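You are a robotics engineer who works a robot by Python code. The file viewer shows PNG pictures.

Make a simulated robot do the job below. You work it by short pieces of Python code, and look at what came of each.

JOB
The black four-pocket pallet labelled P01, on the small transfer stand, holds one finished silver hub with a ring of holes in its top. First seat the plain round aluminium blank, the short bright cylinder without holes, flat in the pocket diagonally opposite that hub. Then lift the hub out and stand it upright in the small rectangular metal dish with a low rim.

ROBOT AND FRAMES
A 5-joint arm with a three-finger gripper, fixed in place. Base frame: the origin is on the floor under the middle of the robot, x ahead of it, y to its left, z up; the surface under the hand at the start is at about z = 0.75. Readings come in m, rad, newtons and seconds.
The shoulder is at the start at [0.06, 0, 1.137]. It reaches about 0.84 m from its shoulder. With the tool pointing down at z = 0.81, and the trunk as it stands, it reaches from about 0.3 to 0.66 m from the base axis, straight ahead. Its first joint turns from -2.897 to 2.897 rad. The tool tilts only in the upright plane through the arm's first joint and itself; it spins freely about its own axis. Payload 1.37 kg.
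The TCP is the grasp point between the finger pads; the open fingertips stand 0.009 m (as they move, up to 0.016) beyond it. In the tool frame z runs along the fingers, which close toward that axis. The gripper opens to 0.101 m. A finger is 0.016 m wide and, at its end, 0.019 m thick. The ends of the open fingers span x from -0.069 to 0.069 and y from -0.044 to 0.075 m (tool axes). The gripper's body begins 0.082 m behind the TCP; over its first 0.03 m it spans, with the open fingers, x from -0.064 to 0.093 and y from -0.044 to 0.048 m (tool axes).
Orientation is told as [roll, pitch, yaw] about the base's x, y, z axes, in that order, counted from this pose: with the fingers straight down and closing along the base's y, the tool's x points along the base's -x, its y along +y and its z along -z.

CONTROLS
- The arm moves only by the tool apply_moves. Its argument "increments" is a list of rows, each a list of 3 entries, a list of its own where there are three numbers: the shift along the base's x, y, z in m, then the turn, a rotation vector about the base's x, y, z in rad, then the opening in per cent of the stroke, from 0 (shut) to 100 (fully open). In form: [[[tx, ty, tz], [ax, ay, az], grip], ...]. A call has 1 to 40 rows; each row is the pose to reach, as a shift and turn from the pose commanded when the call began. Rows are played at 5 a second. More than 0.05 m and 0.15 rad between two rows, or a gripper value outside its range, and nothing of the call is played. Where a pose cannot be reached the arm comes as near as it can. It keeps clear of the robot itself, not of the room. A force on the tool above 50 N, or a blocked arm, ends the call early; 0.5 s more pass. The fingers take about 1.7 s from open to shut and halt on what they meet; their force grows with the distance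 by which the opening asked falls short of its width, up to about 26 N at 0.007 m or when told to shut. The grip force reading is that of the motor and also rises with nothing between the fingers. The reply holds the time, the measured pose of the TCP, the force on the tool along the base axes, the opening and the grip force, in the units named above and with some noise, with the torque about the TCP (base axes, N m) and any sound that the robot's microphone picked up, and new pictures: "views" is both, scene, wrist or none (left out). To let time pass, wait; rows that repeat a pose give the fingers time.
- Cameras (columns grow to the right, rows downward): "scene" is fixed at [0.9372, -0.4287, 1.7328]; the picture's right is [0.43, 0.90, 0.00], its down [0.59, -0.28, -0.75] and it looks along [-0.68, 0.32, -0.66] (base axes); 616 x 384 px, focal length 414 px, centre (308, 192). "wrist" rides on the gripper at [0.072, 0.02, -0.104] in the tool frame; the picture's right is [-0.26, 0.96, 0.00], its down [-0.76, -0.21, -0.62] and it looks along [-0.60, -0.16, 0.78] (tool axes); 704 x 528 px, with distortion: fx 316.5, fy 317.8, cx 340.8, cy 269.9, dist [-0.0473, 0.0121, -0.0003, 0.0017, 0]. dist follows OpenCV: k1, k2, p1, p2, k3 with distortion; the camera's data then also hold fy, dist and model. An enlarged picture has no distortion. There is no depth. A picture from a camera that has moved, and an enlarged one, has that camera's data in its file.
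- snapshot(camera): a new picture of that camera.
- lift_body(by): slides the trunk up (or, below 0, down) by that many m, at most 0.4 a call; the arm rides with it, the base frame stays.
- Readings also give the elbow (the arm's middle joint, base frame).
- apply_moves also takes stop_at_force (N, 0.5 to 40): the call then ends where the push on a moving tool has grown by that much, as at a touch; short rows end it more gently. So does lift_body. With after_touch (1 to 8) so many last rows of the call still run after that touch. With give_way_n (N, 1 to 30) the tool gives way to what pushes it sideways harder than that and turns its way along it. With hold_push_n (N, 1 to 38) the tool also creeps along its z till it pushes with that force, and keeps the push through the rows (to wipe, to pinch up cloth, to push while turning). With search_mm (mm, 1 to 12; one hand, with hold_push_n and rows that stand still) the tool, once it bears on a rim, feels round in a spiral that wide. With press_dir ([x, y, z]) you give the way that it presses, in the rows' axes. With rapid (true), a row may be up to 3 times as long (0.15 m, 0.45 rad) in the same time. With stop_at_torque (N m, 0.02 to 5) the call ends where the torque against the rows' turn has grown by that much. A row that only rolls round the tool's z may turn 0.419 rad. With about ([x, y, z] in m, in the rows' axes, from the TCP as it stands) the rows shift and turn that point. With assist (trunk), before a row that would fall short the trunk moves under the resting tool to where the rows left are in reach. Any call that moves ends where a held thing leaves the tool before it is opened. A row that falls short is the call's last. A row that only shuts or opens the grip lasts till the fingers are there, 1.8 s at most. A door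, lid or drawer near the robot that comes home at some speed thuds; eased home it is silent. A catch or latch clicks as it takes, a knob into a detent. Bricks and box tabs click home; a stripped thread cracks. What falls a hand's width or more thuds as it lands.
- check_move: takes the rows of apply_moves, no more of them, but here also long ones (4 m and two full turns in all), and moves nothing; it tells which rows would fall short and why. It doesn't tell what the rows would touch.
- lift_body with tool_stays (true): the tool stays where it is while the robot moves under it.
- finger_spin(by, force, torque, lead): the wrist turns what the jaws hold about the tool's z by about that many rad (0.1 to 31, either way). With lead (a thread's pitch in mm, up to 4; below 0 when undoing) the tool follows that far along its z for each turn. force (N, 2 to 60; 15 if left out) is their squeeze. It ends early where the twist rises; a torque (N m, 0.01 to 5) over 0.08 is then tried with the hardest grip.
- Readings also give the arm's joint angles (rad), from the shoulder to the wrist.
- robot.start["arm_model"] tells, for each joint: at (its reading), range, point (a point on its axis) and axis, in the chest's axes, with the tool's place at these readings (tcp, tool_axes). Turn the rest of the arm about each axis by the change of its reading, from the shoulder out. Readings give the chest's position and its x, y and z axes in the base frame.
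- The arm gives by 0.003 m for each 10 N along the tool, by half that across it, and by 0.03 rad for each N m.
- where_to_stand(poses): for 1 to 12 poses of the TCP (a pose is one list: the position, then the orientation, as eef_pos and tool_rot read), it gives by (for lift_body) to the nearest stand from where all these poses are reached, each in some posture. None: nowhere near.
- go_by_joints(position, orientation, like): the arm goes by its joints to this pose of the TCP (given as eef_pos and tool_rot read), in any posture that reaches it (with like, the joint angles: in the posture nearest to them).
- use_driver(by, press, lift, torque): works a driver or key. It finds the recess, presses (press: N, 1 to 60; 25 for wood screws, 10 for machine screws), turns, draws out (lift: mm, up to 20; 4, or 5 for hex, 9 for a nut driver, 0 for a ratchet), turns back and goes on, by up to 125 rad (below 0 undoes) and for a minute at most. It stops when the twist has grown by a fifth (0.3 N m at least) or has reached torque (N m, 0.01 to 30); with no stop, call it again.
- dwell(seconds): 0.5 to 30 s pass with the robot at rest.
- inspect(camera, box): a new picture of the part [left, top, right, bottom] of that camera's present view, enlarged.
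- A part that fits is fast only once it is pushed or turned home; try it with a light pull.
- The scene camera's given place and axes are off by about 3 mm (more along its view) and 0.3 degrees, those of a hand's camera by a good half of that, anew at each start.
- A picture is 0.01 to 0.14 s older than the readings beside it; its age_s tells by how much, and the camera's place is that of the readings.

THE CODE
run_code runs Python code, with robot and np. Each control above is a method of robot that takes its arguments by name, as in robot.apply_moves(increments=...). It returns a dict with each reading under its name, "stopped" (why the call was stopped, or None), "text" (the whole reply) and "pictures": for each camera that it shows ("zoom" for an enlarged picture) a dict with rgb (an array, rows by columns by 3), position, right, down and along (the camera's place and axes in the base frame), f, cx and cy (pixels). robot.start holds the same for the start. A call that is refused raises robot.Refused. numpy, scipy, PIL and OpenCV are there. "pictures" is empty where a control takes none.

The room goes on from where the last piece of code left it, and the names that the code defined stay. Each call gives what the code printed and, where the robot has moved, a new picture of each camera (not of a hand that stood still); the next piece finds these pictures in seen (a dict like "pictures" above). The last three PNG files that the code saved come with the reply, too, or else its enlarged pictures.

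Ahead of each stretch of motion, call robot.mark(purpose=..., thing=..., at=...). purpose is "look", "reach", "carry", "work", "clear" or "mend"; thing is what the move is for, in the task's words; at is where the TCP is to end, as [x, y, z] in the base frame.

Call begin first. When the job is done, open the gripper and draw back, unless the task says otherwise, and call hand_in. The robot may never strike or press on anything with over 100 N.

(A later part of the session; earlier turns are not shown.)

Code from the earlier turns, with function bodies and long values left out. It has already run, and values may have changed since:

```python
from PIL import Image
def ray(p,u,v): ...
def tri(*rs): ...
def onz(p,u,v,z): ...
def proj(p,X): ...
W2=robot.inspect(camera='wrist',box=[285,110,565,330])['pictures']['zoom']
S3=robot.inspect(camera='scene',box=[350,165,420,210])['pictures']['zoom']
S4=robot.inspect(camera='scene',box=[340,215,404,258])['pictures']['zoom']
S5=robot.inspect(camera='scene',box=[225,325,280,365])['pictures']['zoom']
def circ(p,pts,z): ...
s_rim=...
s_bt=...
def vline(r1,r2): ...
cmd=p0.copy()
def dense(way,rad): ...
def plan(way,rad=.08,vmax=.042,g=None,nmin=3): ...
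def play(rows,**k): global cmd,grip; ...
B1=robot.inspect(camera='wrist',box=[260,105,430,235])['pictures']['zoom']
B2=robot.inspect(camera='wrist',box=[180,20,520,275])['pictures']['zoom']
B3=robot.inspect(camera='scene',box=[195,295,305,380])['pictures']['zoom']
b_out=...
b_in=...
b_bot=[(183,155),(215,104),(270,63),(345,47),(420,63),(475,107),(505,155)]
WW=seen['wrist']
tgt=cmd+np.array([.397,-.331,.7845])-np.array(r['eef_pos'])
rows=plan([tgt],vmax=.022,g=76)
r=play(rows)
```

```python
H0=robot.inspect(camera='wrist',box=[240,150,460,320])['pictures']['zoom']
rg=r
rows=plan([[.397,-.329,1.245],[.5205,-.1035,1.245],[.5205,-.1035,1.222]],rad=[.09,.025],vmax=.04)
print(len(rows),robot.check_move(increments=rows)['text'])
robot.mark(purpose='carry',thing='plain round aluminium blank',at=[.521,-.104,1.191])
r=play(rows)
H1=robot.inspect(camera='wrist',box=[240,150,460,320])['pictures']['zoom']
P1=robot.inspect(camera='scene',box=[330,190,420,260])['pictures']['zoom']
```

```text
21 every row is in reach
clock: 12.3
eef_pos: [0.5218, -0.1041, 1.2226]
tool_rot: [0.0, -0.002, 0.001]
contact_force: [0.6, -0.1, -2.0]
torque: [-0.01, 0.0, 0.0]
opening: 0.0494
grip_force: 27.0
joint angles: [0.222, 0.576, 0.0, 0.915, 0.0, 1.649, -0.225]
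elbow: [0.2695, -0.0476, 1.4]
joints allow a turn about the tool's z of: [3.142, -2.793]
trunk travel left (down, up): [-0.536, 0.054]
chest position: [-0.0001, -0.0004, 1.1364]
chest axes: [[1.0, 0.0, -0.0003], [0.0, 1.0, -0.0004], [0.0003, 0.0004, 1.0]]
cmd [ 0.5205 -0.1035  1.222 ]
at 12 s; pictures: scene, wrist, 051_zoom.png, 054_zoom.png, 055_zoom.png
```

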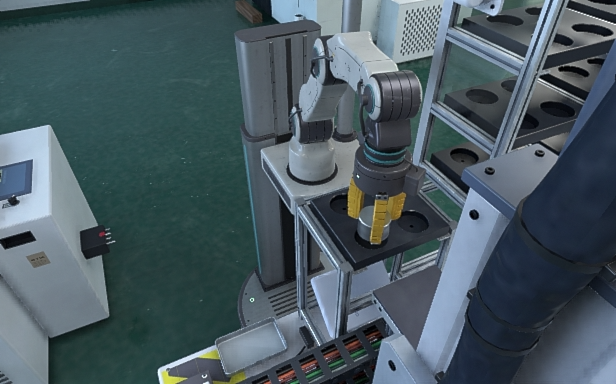

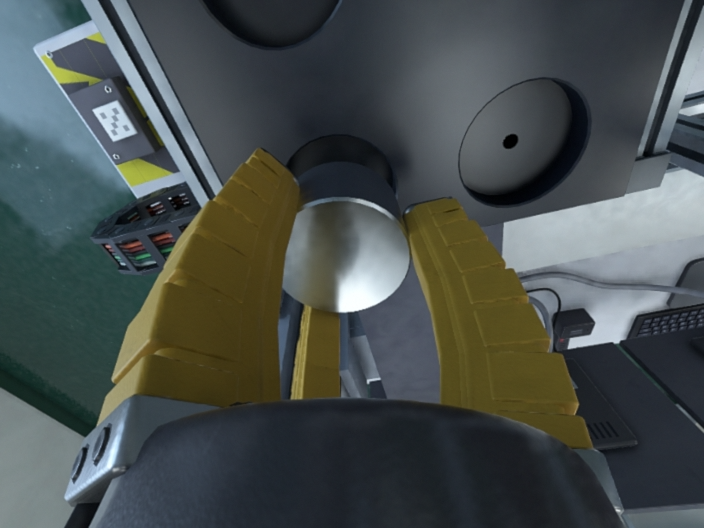

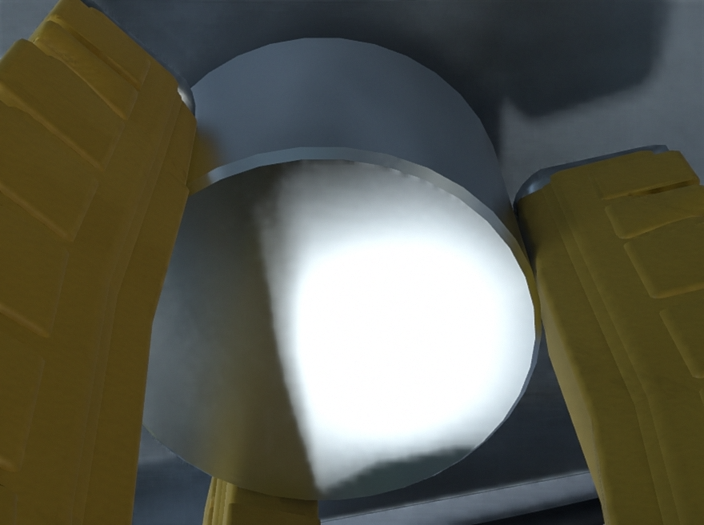

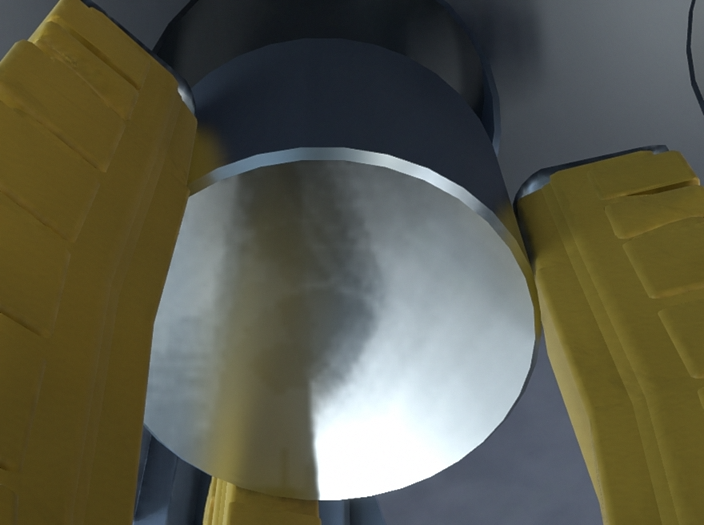

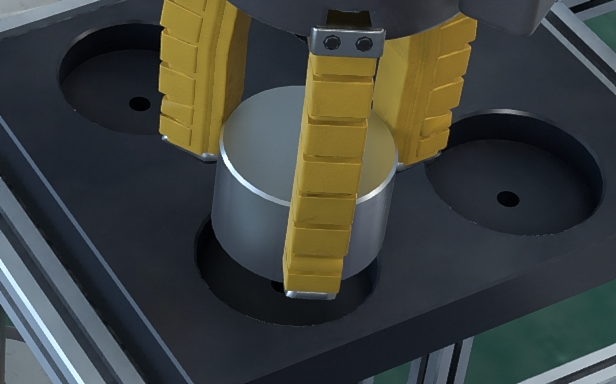

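```python
h_in=[(200,191),(260,167),(330,159),(400,171),(470,207),(515,257),(535,320),(525,380),(480,445),(410,487),(335,500),(250,490),(190,466),(150,432)]
h_bot=[(200,81),(250,51),(325,38),(400,54),(450,85),(485,130)]
for z in (1.224,1.2255,1.227): print('top',z,circ(H1,h_in,z),'bot',circ(H1,h_bot,z-.036))
p_top=[(222,138),(235,110),(262,92),(295,86),(232,170),(260,192),(288,202),(365,192),(388,170),(396,148),(385,118)]
p_bot=[(212,228),(225,253),(250,272),(280,282),(352,274),(375,254),(384,235)]
p_rim=[(194,250),(200,227),(203,280),(235,308),(280,323),(310,325),(350,315),(375,292),(381,268)]
for z in (1.224,1.2255,1.227): print('scene top',z,circ(P1,p_top,z),circ(P1,p_bot,z-.036))
print('scene rim',circ(P1,p_rim,1.172),circ(S4,s_rim,1.172))
H2=robot.inspect(camera='wrist',box=[270,115,420,215])['pictures']['zoom']
H3=robot.inspect(camera='wrist',box=[440,65,610,220])['pictures']['zoom']
for n,h in (('h2',H2),('h3',H3)):
    Image.fromarray((255*np.clip(h['rgb']/140.,0,1)**.7).astype('uint8')).save(n+'.png')
```

```text
top 1.224 (array([ 0.525 , -0.1055,  0.0282]), np.float64(0.0002)) bot (array([ 0.5245, -0.1053,  0.0288]), np.float64(0.0001))
top 1.2255 (array([ 0.5239, -0.1052,  0.0277]), np.float64(0.0002)) bot (array([ 0.5237, -0.1051,  0.0285]), np.float64(0.0001))
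top 1.227 (array([ 0.5228, -0.1048,  0.0273]), np.float64(0.0002)) bot (array([ 0.5229, -0.1048,  0.0282]), np.float64(0.0001))
scene top 1.224 (array([ 0.5209, -0.0995,  0.0273]), np.float64(0.0014)) (array([ 0.5203, -0.0994,  0.0285]), np.float64(0.0004))
scene top 1.2255 (array([ 0.5222, -0.1005,  0.0272]), np.float64(0.0014)) (array([ 0.5214, -0.1003,  0.0284]), np.float64(0.0004))
scene top 1.227 (array([ 0.5234, -0.1015,  0.0272]), np.float64(0.0014)) (array([ 0.5226, -0.1012,  0.0283]), np.float64(0.0004))
scene rim (array([ 0.5203, -0.1005,  0.0312]), np.float64(0.0005)) (array([ 0.5206, -0.101 ,  0.0312]), np.float64(0.0002))
at 12 s; pictures: h2.png, h3.png
```

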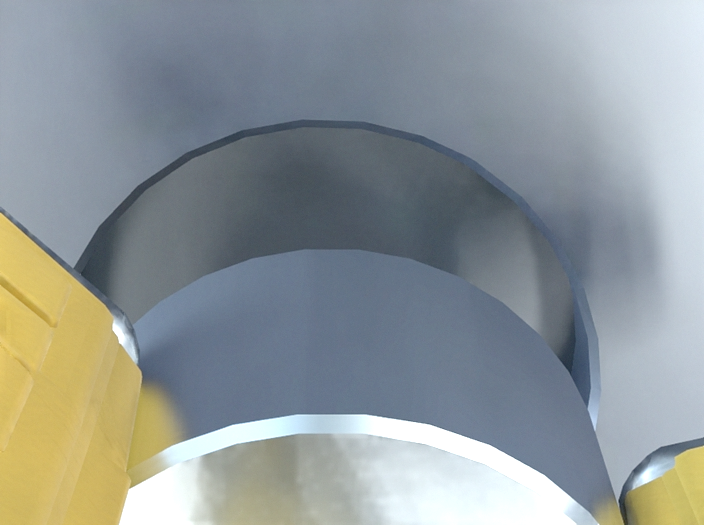

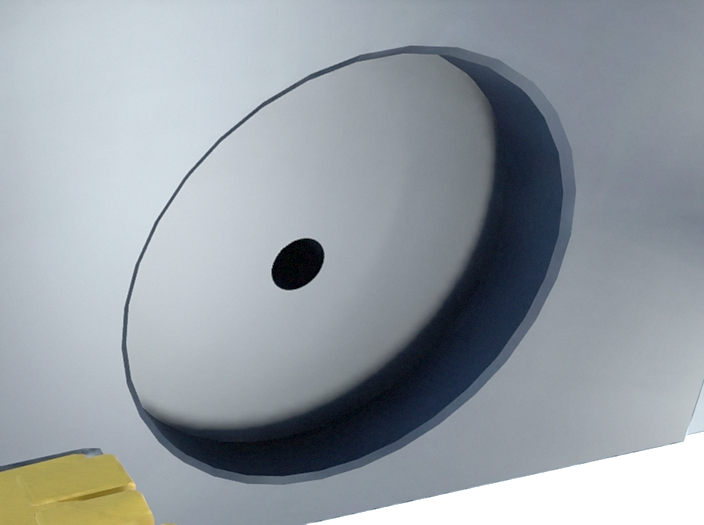

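```python
t_rim=[(77,264),(100,226),(137,186),(186,153),(243,130),(303,120),(363,122),(423,135),(476,160),(522,197),(560,244),(585,297),(599,360),(600,400)]
c_rim=[(122,345),(134,274),(186,176),(262,103),(358,55),(412,45),(498,59),(560,120),(576,190),(560,267),(502,365),(416,442),(330,480),(283,484),(200,471),(142,421)]
t_bot=[(140,320),(200,278),(252,258),(307,249),(362,250),(416,261),(470,283),(520,316),(560,361)]
for z in (1.170,1.172,1.174): print(z,circ(H2,t_rim,z),circ(H3,c_rim,z),onz(H3,298,264,z-.013))
for z in (1.188,1.1895,1.191): print(z,circ(H2,t_bot,z))
print(tri(ray(H3,298,264),ray(W2,451.5,383.5)),tri(ray(H3,298,264),ray(P1,508,199)))
print(H2['position'],H2['along'],r['eef_pos'])
```

```text
1.17 (array([ 0.5202, -0.1049,  0.0314]), np.float64(0.0001)) (array([ 0.5207, -0.011 ,  0.0316]), np.float64(0.0005)) [ 0.52   -0.0116  1.157 ]
1.172 (array([ 0.5193, -0.1046,  0.031 ]), np.float64(0.0001)) (array([ 0.5197, -0.012 ,  0.0312]), np.float64(0.0005)) [ 0.5191 -0.0125  1.159 ]
1.174 (array([ 0.5184, -0.1044,  0.0306]), np.float64(0.0001)) (array([ 0.5188, -0.0129,  0.0308]), np.float64(0.0005)) [ 0.5183 -0.0133  1.161 ]
1.188 (array([ 0.5243, -0.1052,  0.0286]), np.float64(0.0001))
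1.1895 (array([ 0.5234, -0.105 ,  0.0283]), np.float64(0.0001))
1.191 (array([ 0.5226, -0.1047,  0.028 ]), np.float64(0.0001))
(array([ 0.5188, -0.0126,  1.1599]), [0.0002515368045111019, 0.00025153680451104406]) (array([ 0.5205, -0.01  ,  1.1574]), [0.0016302229923041778, 0.0016302229923042379])
[ 0.4492 -0.0844  1.3266] [ 0.6004 -0.1646 -0.7826] [0.5218, -0.1041, 1.2226]
at 12 s; pictures: none, as the robot has not moved
```

```python
dx,dy=-.0028,.0002
rows=[[[dx*f,dy*f,dz],[0,0,0],40.] for f,dz in [(.5,-.004),(1,-.008),(1,-.013),(1,-.018),(1,-.023),(1,-.027),(1,-.030),(1,-.032),(1,-.0335),(1,-.035),(1,-.0365)]]
r=play(rows,stop_at_force=4)
P2=robot.inspect(camera='scene',box=[330,195,420,265])['pictures']['zoom']
H4=robot.inspect(camera='wrist',box=[240,140,460,320])['pictures']['zoom']
```

```text
clock: 14.8
eef_pos: [0.5194, -0.1038, 1.1911]
tool_rot: [0.0, 0.0, 0.001]
contact_force: [0.3, 0.3, -2.3]
torque: [0.0, -0.02, -0.01]
opening: 0.0494
grip_force: 27.2
joint angles: [0.223, 0.548, 0.0, 1.084, 0.0, 1.51, -0.225]
elbow: [0.2592, -0.0493, 1.4036]
joints allow a turn about the tool's z of: [3.142, -2.793]
trunk travel left (down, up): [-0.536, 0.054]
chest position: [-0.0001, -0.0004, 1.1364]
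chest axes: [[1.0, 0.0, -0.0002], [0.0, 1.0, -0.0004], [0.0002, 0.0004, 1.0]]
stopped in row 10: the force on the tool changed by as much as was asked; the commanded pose now lies on the row's line, as far along as the tool got
cmd [ 0.5194 -0.1038  1.1911]
at 15 s; pictures: scene, wrist, 060_zoom.png, 061_zoom.png
```

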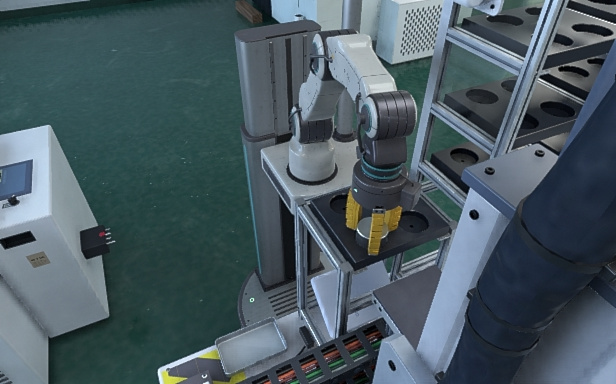

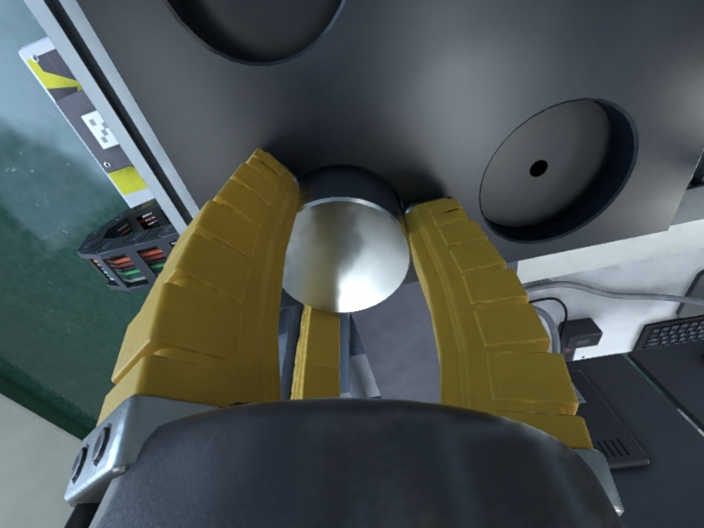

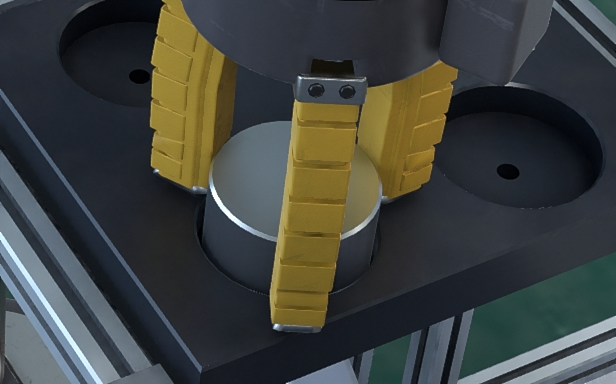

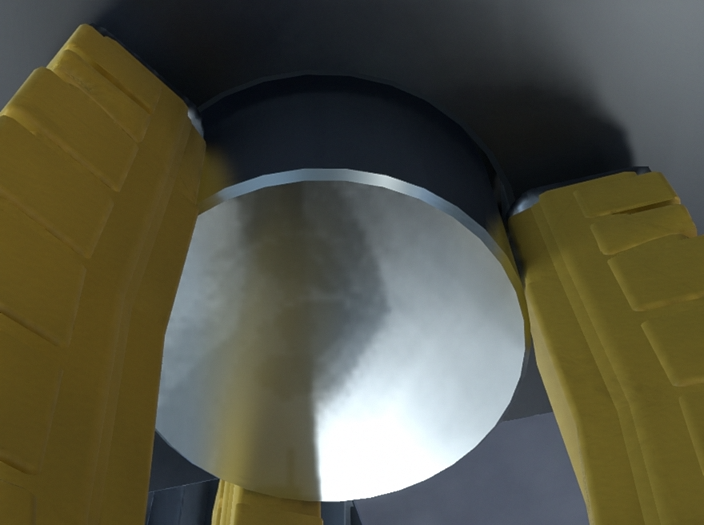

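```python
robot.mark(purpose='clear',thing='plain round aluminium blank',at=[.5194,-.1038,1.222])
rows=[[[0,0,0],[0,0,0],78.]]+[[[0,0,dz],[0,0,0],78.] for dz in (.006,.018,.031)]
r=play(rows)
robot.mark(purpose='reach',thing='finished silver hub',at=[.421,-.0115,1.19])
rows=plan([cmd+[0,0,.016],[.421,-.0115,1.238],[.421,-.0115,1.225]],rad=.02,vmax=.035)
r=play(rows)
U1=robot.inspect(camera='wrist',box=[260,120,440,280])['pictures']['zoom']
U2=robot.inspect(camera='scene',box=[325,150,445,265])['pictures']['zoom']
U3=robot.inspect(camera='scene',box=[340,205,404,258])['pictures']['zoom']
```

```text
clock: 16.7
eef_pos: [0.517, -0.1033, 1.2217]
tool_rot: [0.0, -0.002, 0.001]
contact_force: [0.2, -1.1, -0.2]
torque: [0.0, 0.0, -0.01]
opening: 0.0771
grip_force: 1.9
joint angles: [0.223, 0.559, 0.0, 0.948, 0.0, 1.634, -0.227]
elbow: [0.2651, -0.044, 1.4053]
joints allow a turn about the tool's z of: [3.142, -2.793]
trunk travel left (down, up): [-0.536, 0.054]
chest position: [-0.0003, -0.0003, 1.1364]
chest axes: [[1.0, 0.0, -0.0001], [0.0, 1.0, -0.0004], [0.0001, 0.0004, 1.0]]
cmd [ 0.5194 -0.1038  1.2221]
clock: 19.3
eef_pos: [0.4194, -0.013, 1.226]
tool_rot: [0.0, 0.0, 0.001]
contact_force: [0.8, 1.1, -1.1]
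torque: [0.03, 0.01, 0.0]
opening: 0.0771
grip_force: 1.2
joint angles: [0.037, 0.176, 0.0, 1.538, 0.0, 1.428, -0.038]
elbow: [0.1554, -0.007, 1.4629]
joints allow a turn about the tool's z of: [2.967, -2.967]
trunk travel left (down, up): [-0.536, 0.054]
chest position: [-0.0007, 0.0009, 1.1376]
chest axes: [[1.0, 0.0, 0.0002], [0.0, 1.0, -0.0006], [-0.0002, 0.0006, 1.0]]
cmd [ 0.421  -0.0115  1.225 ]
at 19 s; pictures: scene, wrist, 065_zoom.png, 066_zoom.png, 067_zoom.png
```

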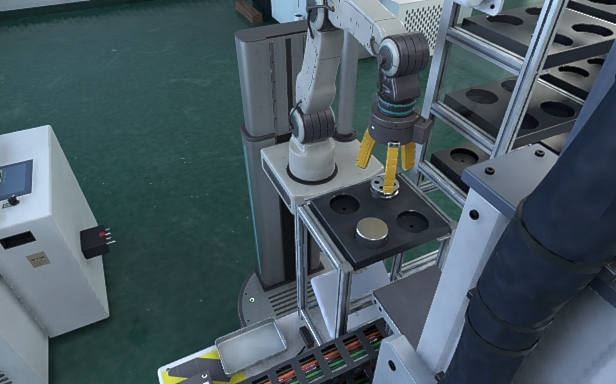

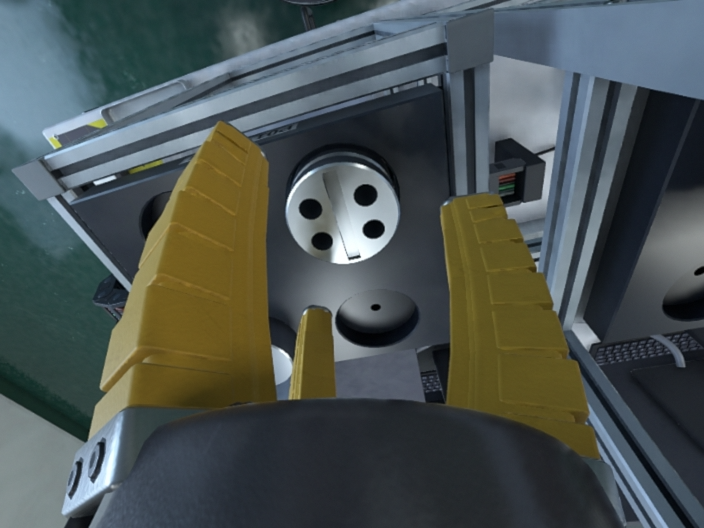

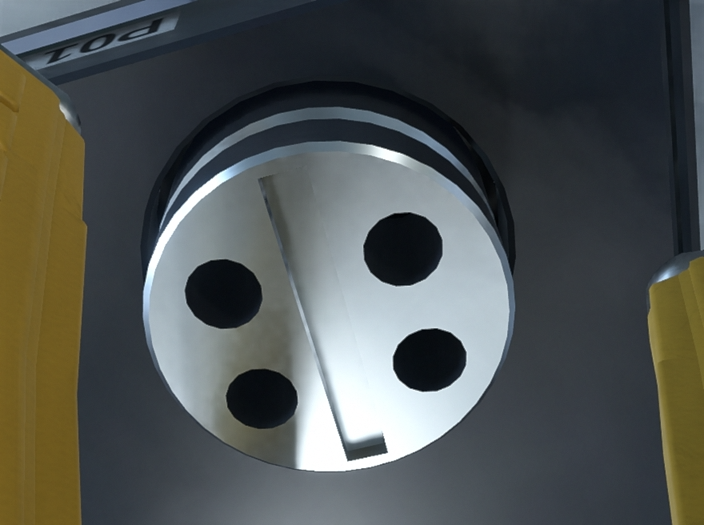

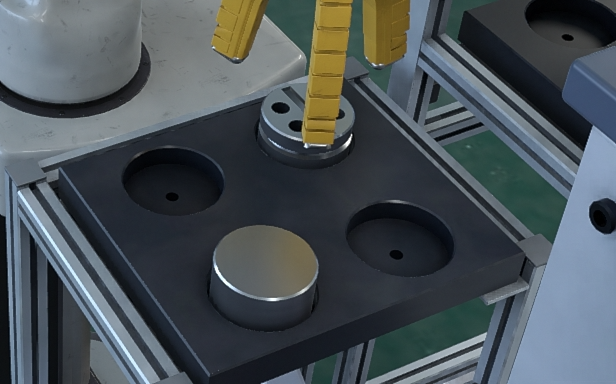

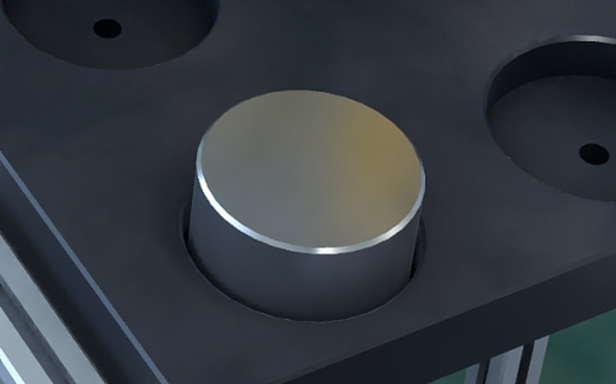

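```python
u_in=[(149,305),(163,250),(205,195),(265,161),(330,152),(400,165),(460,201),(497,250),(510,305),(497,368),(455,425),(395,461),(330,471),(260,457),(200,419),(163,365)]
for z in (1.190,1.192,1.194): print(z,circ(U1,u_in,z))
print(tri(ray(U1,223.5,293.5),ray(S3,238,147.5)),tri(ray(U1,403,249),ray(S3,333.5,116)),tri(ray(U1,430,360),ray(S3,379,162)),tri(ray(U1,262,398.5),ray(S3,282,194.5)))
u_rim=[(140,250),(152,190),(195,125),(255,91),(320,81),(390,92),(455,125),(500,180),(515,240)]
print('rim',circ(U1,u_rim,1.172))
def oncyl(p,u,v,c,R):
    o,d=ray(p,u,v);e=o[:2]-c;A=d[:2]@d[:2];B=e@d[:2];C=e@e-R*R
    return o+d*(-B-np.sqrt(B*B-A*C))/A
for v in (236,260,278,303): print(v,oncyl(S3,315,v,np.array([.4226,-.009]),.0282))
bt=[(195,168),(210,127),(250,98),(300,90),(360,102),(405,135),(426,182),(410,222),(370,248),(325,255),(260,241),(215,210)]
for z in (1.1915,1.1935): print('blank',circ(U3,bt,z))
```

```text
1.19 (array([ 0.4246, -0.0119,  0.0277]), np.float64(0.0003))
1.192 (array([ 0.4235, -0.0116,  0.0273]), np.float64(0.0003))
1.194 (array([ 0.4224, -0.0113,  0.0269]), np.float64(0.0003))
(array([ 0.4136, -0.0243,  1.1935]), [0.0010281230524659835, 0.001028123052465949]) (array([0.4137, 0.0029, 1.1934]), [0.0009903546711388857, 0.0009903546711389644]) (array([0.4328, 0.0029, 1.1934]), [0.0009629111067313222, 0.000962911106731237]) (array([ 0.4328, -0.0243,  1.1935]), [0.000971342109891247, 0.0009713421098913105])
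rim (array([ 0.4241, -0.0122,  0.0316]), np.float64(0.0005))
236 [ 0.447  -0.0231  1.1913]
260 [ 0.4475 -0.0223  1.1839]
278 [ 0.4478 -0.0217  1.1783]
303 [ 0.4482 -0.0208  1.1703]
blank (array([ 0.5191, -0.1   ,  0.0283]), np.float64(0.0003))
blank (array([ 0.5207, -0.1012,  0.0282]), np.float64(0.0003))
at 19 s; pictures: none, as the robot has not moved
```

```python
tgt=cmd+np.array([.4222,-.0109,1.1905])-np.array(r['eef_pos'])
rows=plan([tgt],vmax=.014,g=74)
rows.append([rows[-1][0],[0,0,0],74.])
rows.append([rows[-1][0],[0,0,0],38.])
r=play(rows)
V1=robot.inspect(camera='wrist',box=[240,140,460,320])['pictures']['zoom']
V2=robot.inspect(camera='scene',box=[340,155,430,220])['pictures']['zoom']
```

```text
clock: 21.5
eef_pos: [0.4228, -0.0104, 1.1916]
tool_rot: [0.0, 0.0, 0.001]
contact_force: [-1.2, 0.0, 5.3]
mean force: [-0.35, 1.72, 4.45]
torque: [0.16, 0.01, -0.01]
opening: 0.0506
grip_force: 26.8
joint angles: [0.031, 0.192, 0.0, 1.648, 0.0, 1.302, -0.033]
elbow: [0.1597, -0.0041, 1.4621]
joints allow a turn about the tool's z of: [2.967, -2.967]
trunk travel left (down, up): [-0.536, 0.054]
chest position: [-0.0012, 0.001, 1.1376]
chest axes: [[1.0, -0.0001, 0.0007], [0.0001, 1.0, -0.0007], [-0.0007, 0.0007, 1.0]]
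cmd [ 0.4238 -0.0094  1.1895]
at 22 s; pictures: scene, wrist, 070_zoom.png, 071_zoom.png
```

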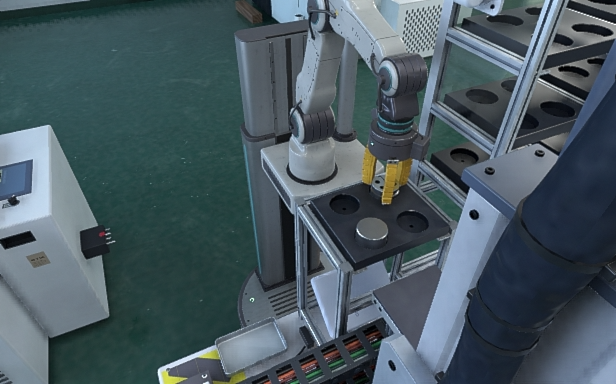

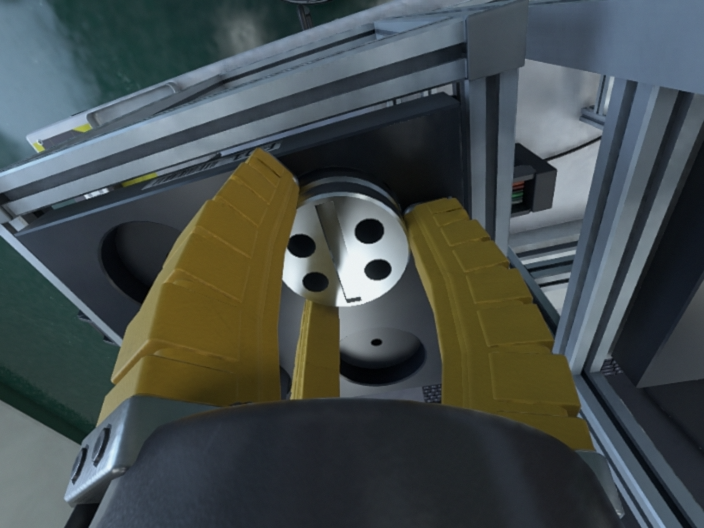

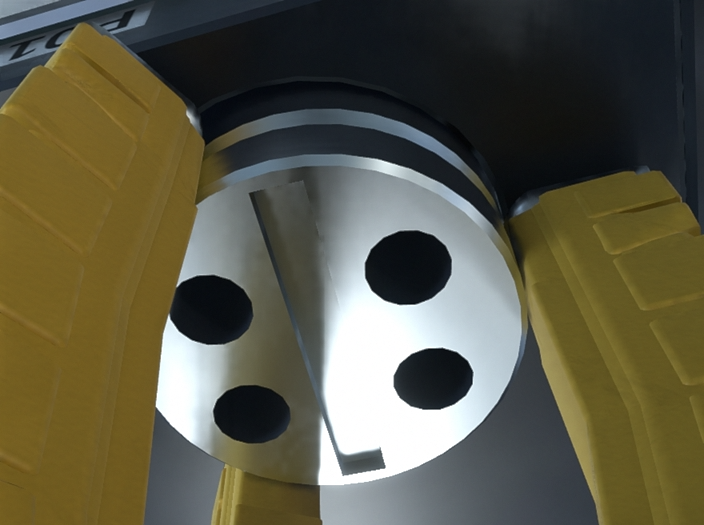

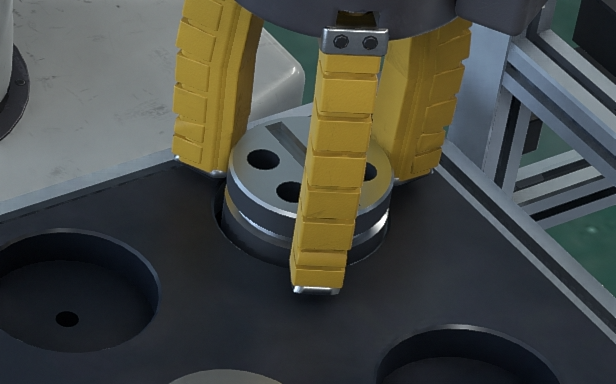

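```python
robot.mark(purpose='carry',thing='finished silver hub',at=[.397,-.331,.784])
c0=cmd.copy()
pre=[[[0,0,dz],[0,0,0],38.] for dz in (.005,.013)]
cmd=c0+[0,0,.013]
rows=plan([[c0[0],c0[1],1.25],[.3955,-.3293,1.25],[.3955,-.3293,.80]],rad=[.03,.085],vmax=.04)
cmd=c0
rows=pre+[[[a[0],a[1],a[2]+.013],b,g] for a,b,g in rows]
chk=robot.check_move(increments=rows)['text'];print(len(rows),chk)
if 'every row is in reach' in chk:
    r=play(rows)
    V3=robot.inspect(camera='wrist',box=[240,140,460,320])['pictures']['zoom']
    V4=robot.inspect(camera='scene',box=[205,305,295,375])['pictures']['zoom']
```

```text
25 every row is in reach
clock: 27.4
eef_pos: [0.3931, -0.3297, 0.8008]
tool_rot: [0.0, -0.002, 0.001]
contact_force: [0.0, -0.4, -1.5]
torque: [-0.01, -0.02, -0.02]
opening: 0.0494
grip_force: 27.6
joint angles: [0.78, 1.112, 0.0, 1.56, 0.0, 0.468, -0.782]
elbow: [0.2871, -0.2276, 1.25]
joints allow a turn about the tool's z of: [3.665, -2.094]
trunk travel left (down, up): [-0.536, 0.054]
chest position: [0.001, -0.0006, 1.1366]
chest axes: [[1.0, 0.0, 0.0], [0.0, 1.0, 0.0004], [0.0, -0.0004, 1.0]]
cmd [ 0.3955 -0.3293  0.8   ]
at 27 s; pictures: scene, wrist, 075_zoom.png, 076_zoom.png
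```

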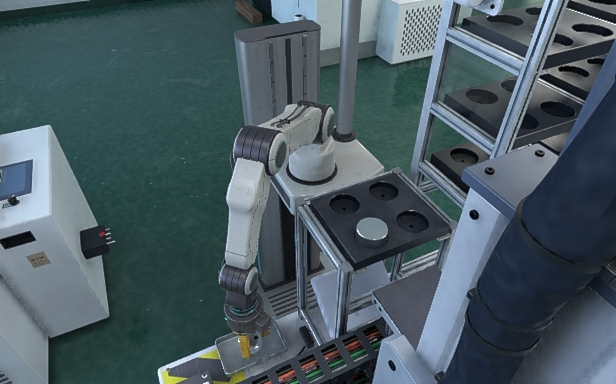

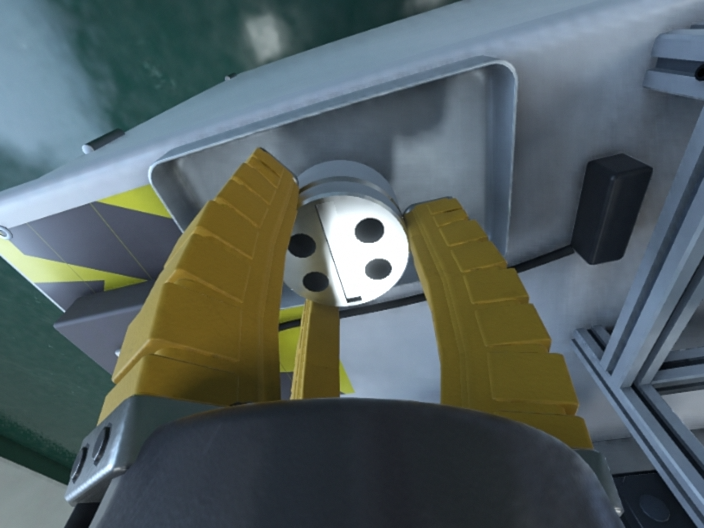

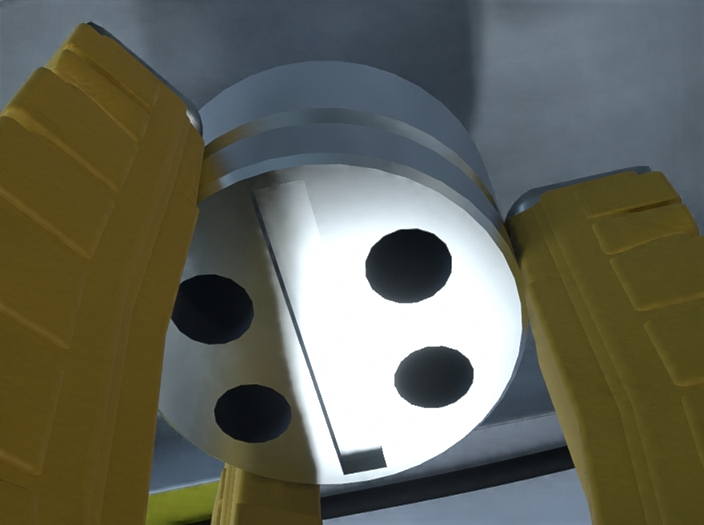

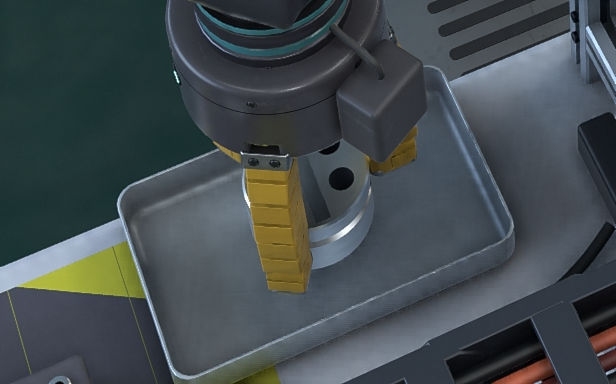

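```python
dx,dy=.003,-.001
rows=[[[dx*f,dy*f,dz],[0,0,0],38.] for f,dz in [(.4,-.004),(.8,-.009),(1,-.013),(1,-.0155),(1,-.017),(1,-.0185),(1,-.020),(1,-.0215)]]
r=play(rows,stop_at_force=3.5)
```

```text
clock: 29.3
eef_pos: [0.3977, -0.3308, 0.7845]
tool_rot: [0.0, 0.0, 0.001]
contact_force: [-0.2, 1.1, -2.2]
torque: [-0.01, 0.0, 0.0]
opening: 0.0494
grip_force: 26.7
joint angles: [0.775, 1.159, 0.0, 1.522, 0.0, 0.459, -0.777]
elbow: [0.2904, -0.2264, 1.2387]
joints allow a turn about the tool's z of: [3.665, -2.094]
trunk travel left (down, up): [-0.536, 0.054]
chest position: [0.0011, -0.0006, 1.1366]
chest axes: [[1.0, 0.0, -0.0001], [0.0, 1.0, 0.0004], [0.0001, -0.0004, 1.0]]
stopped in row 7: the force on the tool changed by as much as was asked; the commanded pose now lies on the row's line, as far along as the tool got
cmd [ 0.3977 -0.3308  0.7845]
at 29 s; pictures: scene, wrist
```

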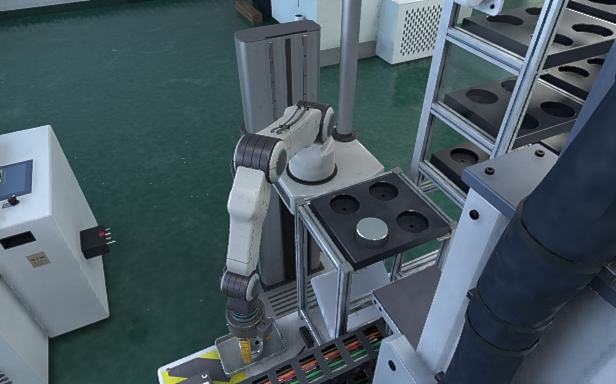

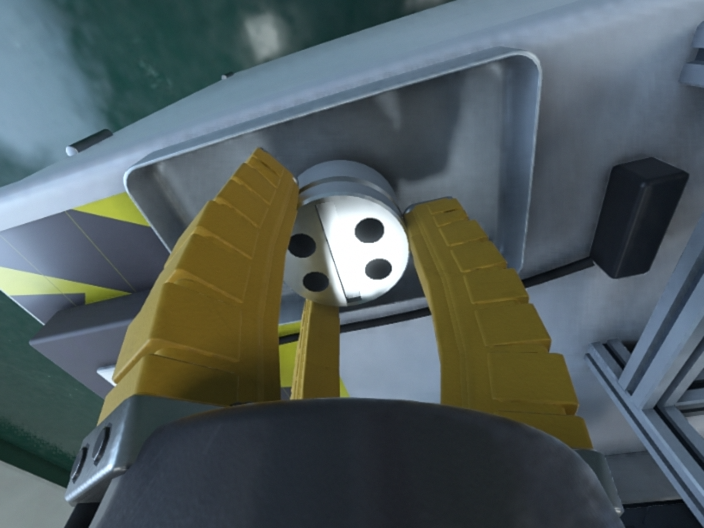

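```python
robot.mark(purpose='clear',thing='finished silver hub',at=[.3977,-.3308,.95])
grip=74.
rows=[[[0,0,0],[0,0,0],74.]]+plan([[cmd[0],cmd[1],.95]],vmax=.036,g=100)
r=play(rows)
F1=robot.inspect(camera='scene',box=[195,300,315,384])['pictures']['zoom']
F2=robot.inspect(camera='scene',box=[295,155,465,275])['pictures']['zoom']
```

```text
clock: 32.3
eef_pos: [0.3994, -0.332, 0.9493]
tool_rot: [-0.001, -0.002, 0.001]
contact_force: [0.0, 0.7, 0.4]
torque: [-0.03, -0.01, 0.0]
opening: 0.0985
grip_force: 0.1
joint angles: [0.775, 0.791, 0.0, 1.58, 0.0, 0.77, -0.777]
elbow: [0.2525, -0.1856, 1.35]
joints allow a turn about the tool's z of: [3.665, -2.094]
trunk travel left (down, up): [-0.536, 0.054]
chest position: [0.0008, -0.0004, 1.1366]
chest axes: [[1.0, 0.0, 0.0002], [0.0, 1.0, 0.0002], [-0.0002, -0.0002, 1.0]]
cmd [ 0.3977 -0.3308  0.95  ]
at 32 s; pictures: scene, wrist, 081_zoom.png, 082_zoom.png
```

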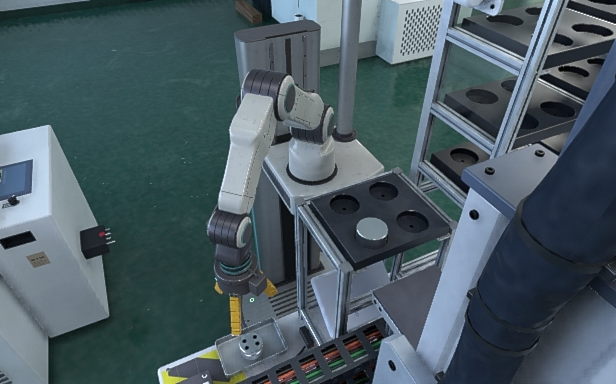

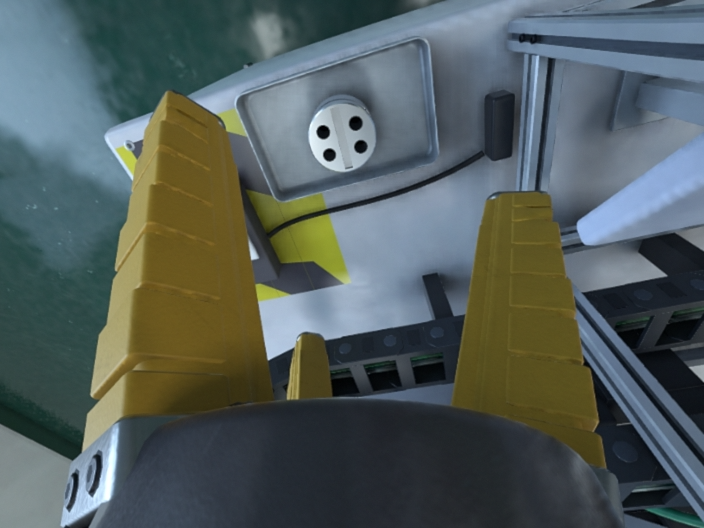

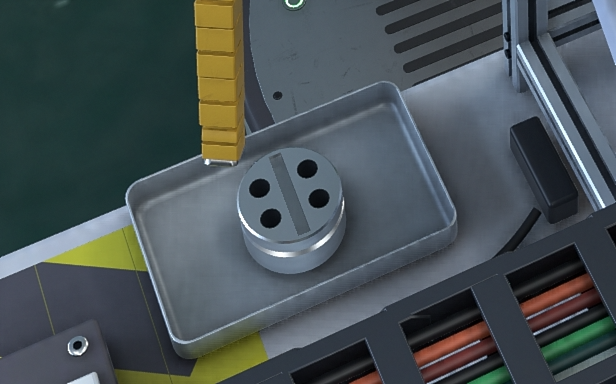

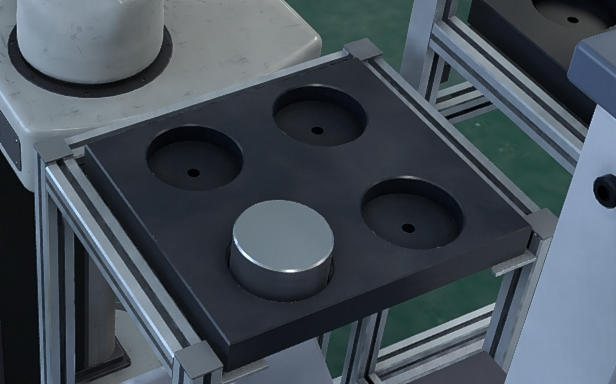

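Request:
hand_in()

```text
Handed in.
```

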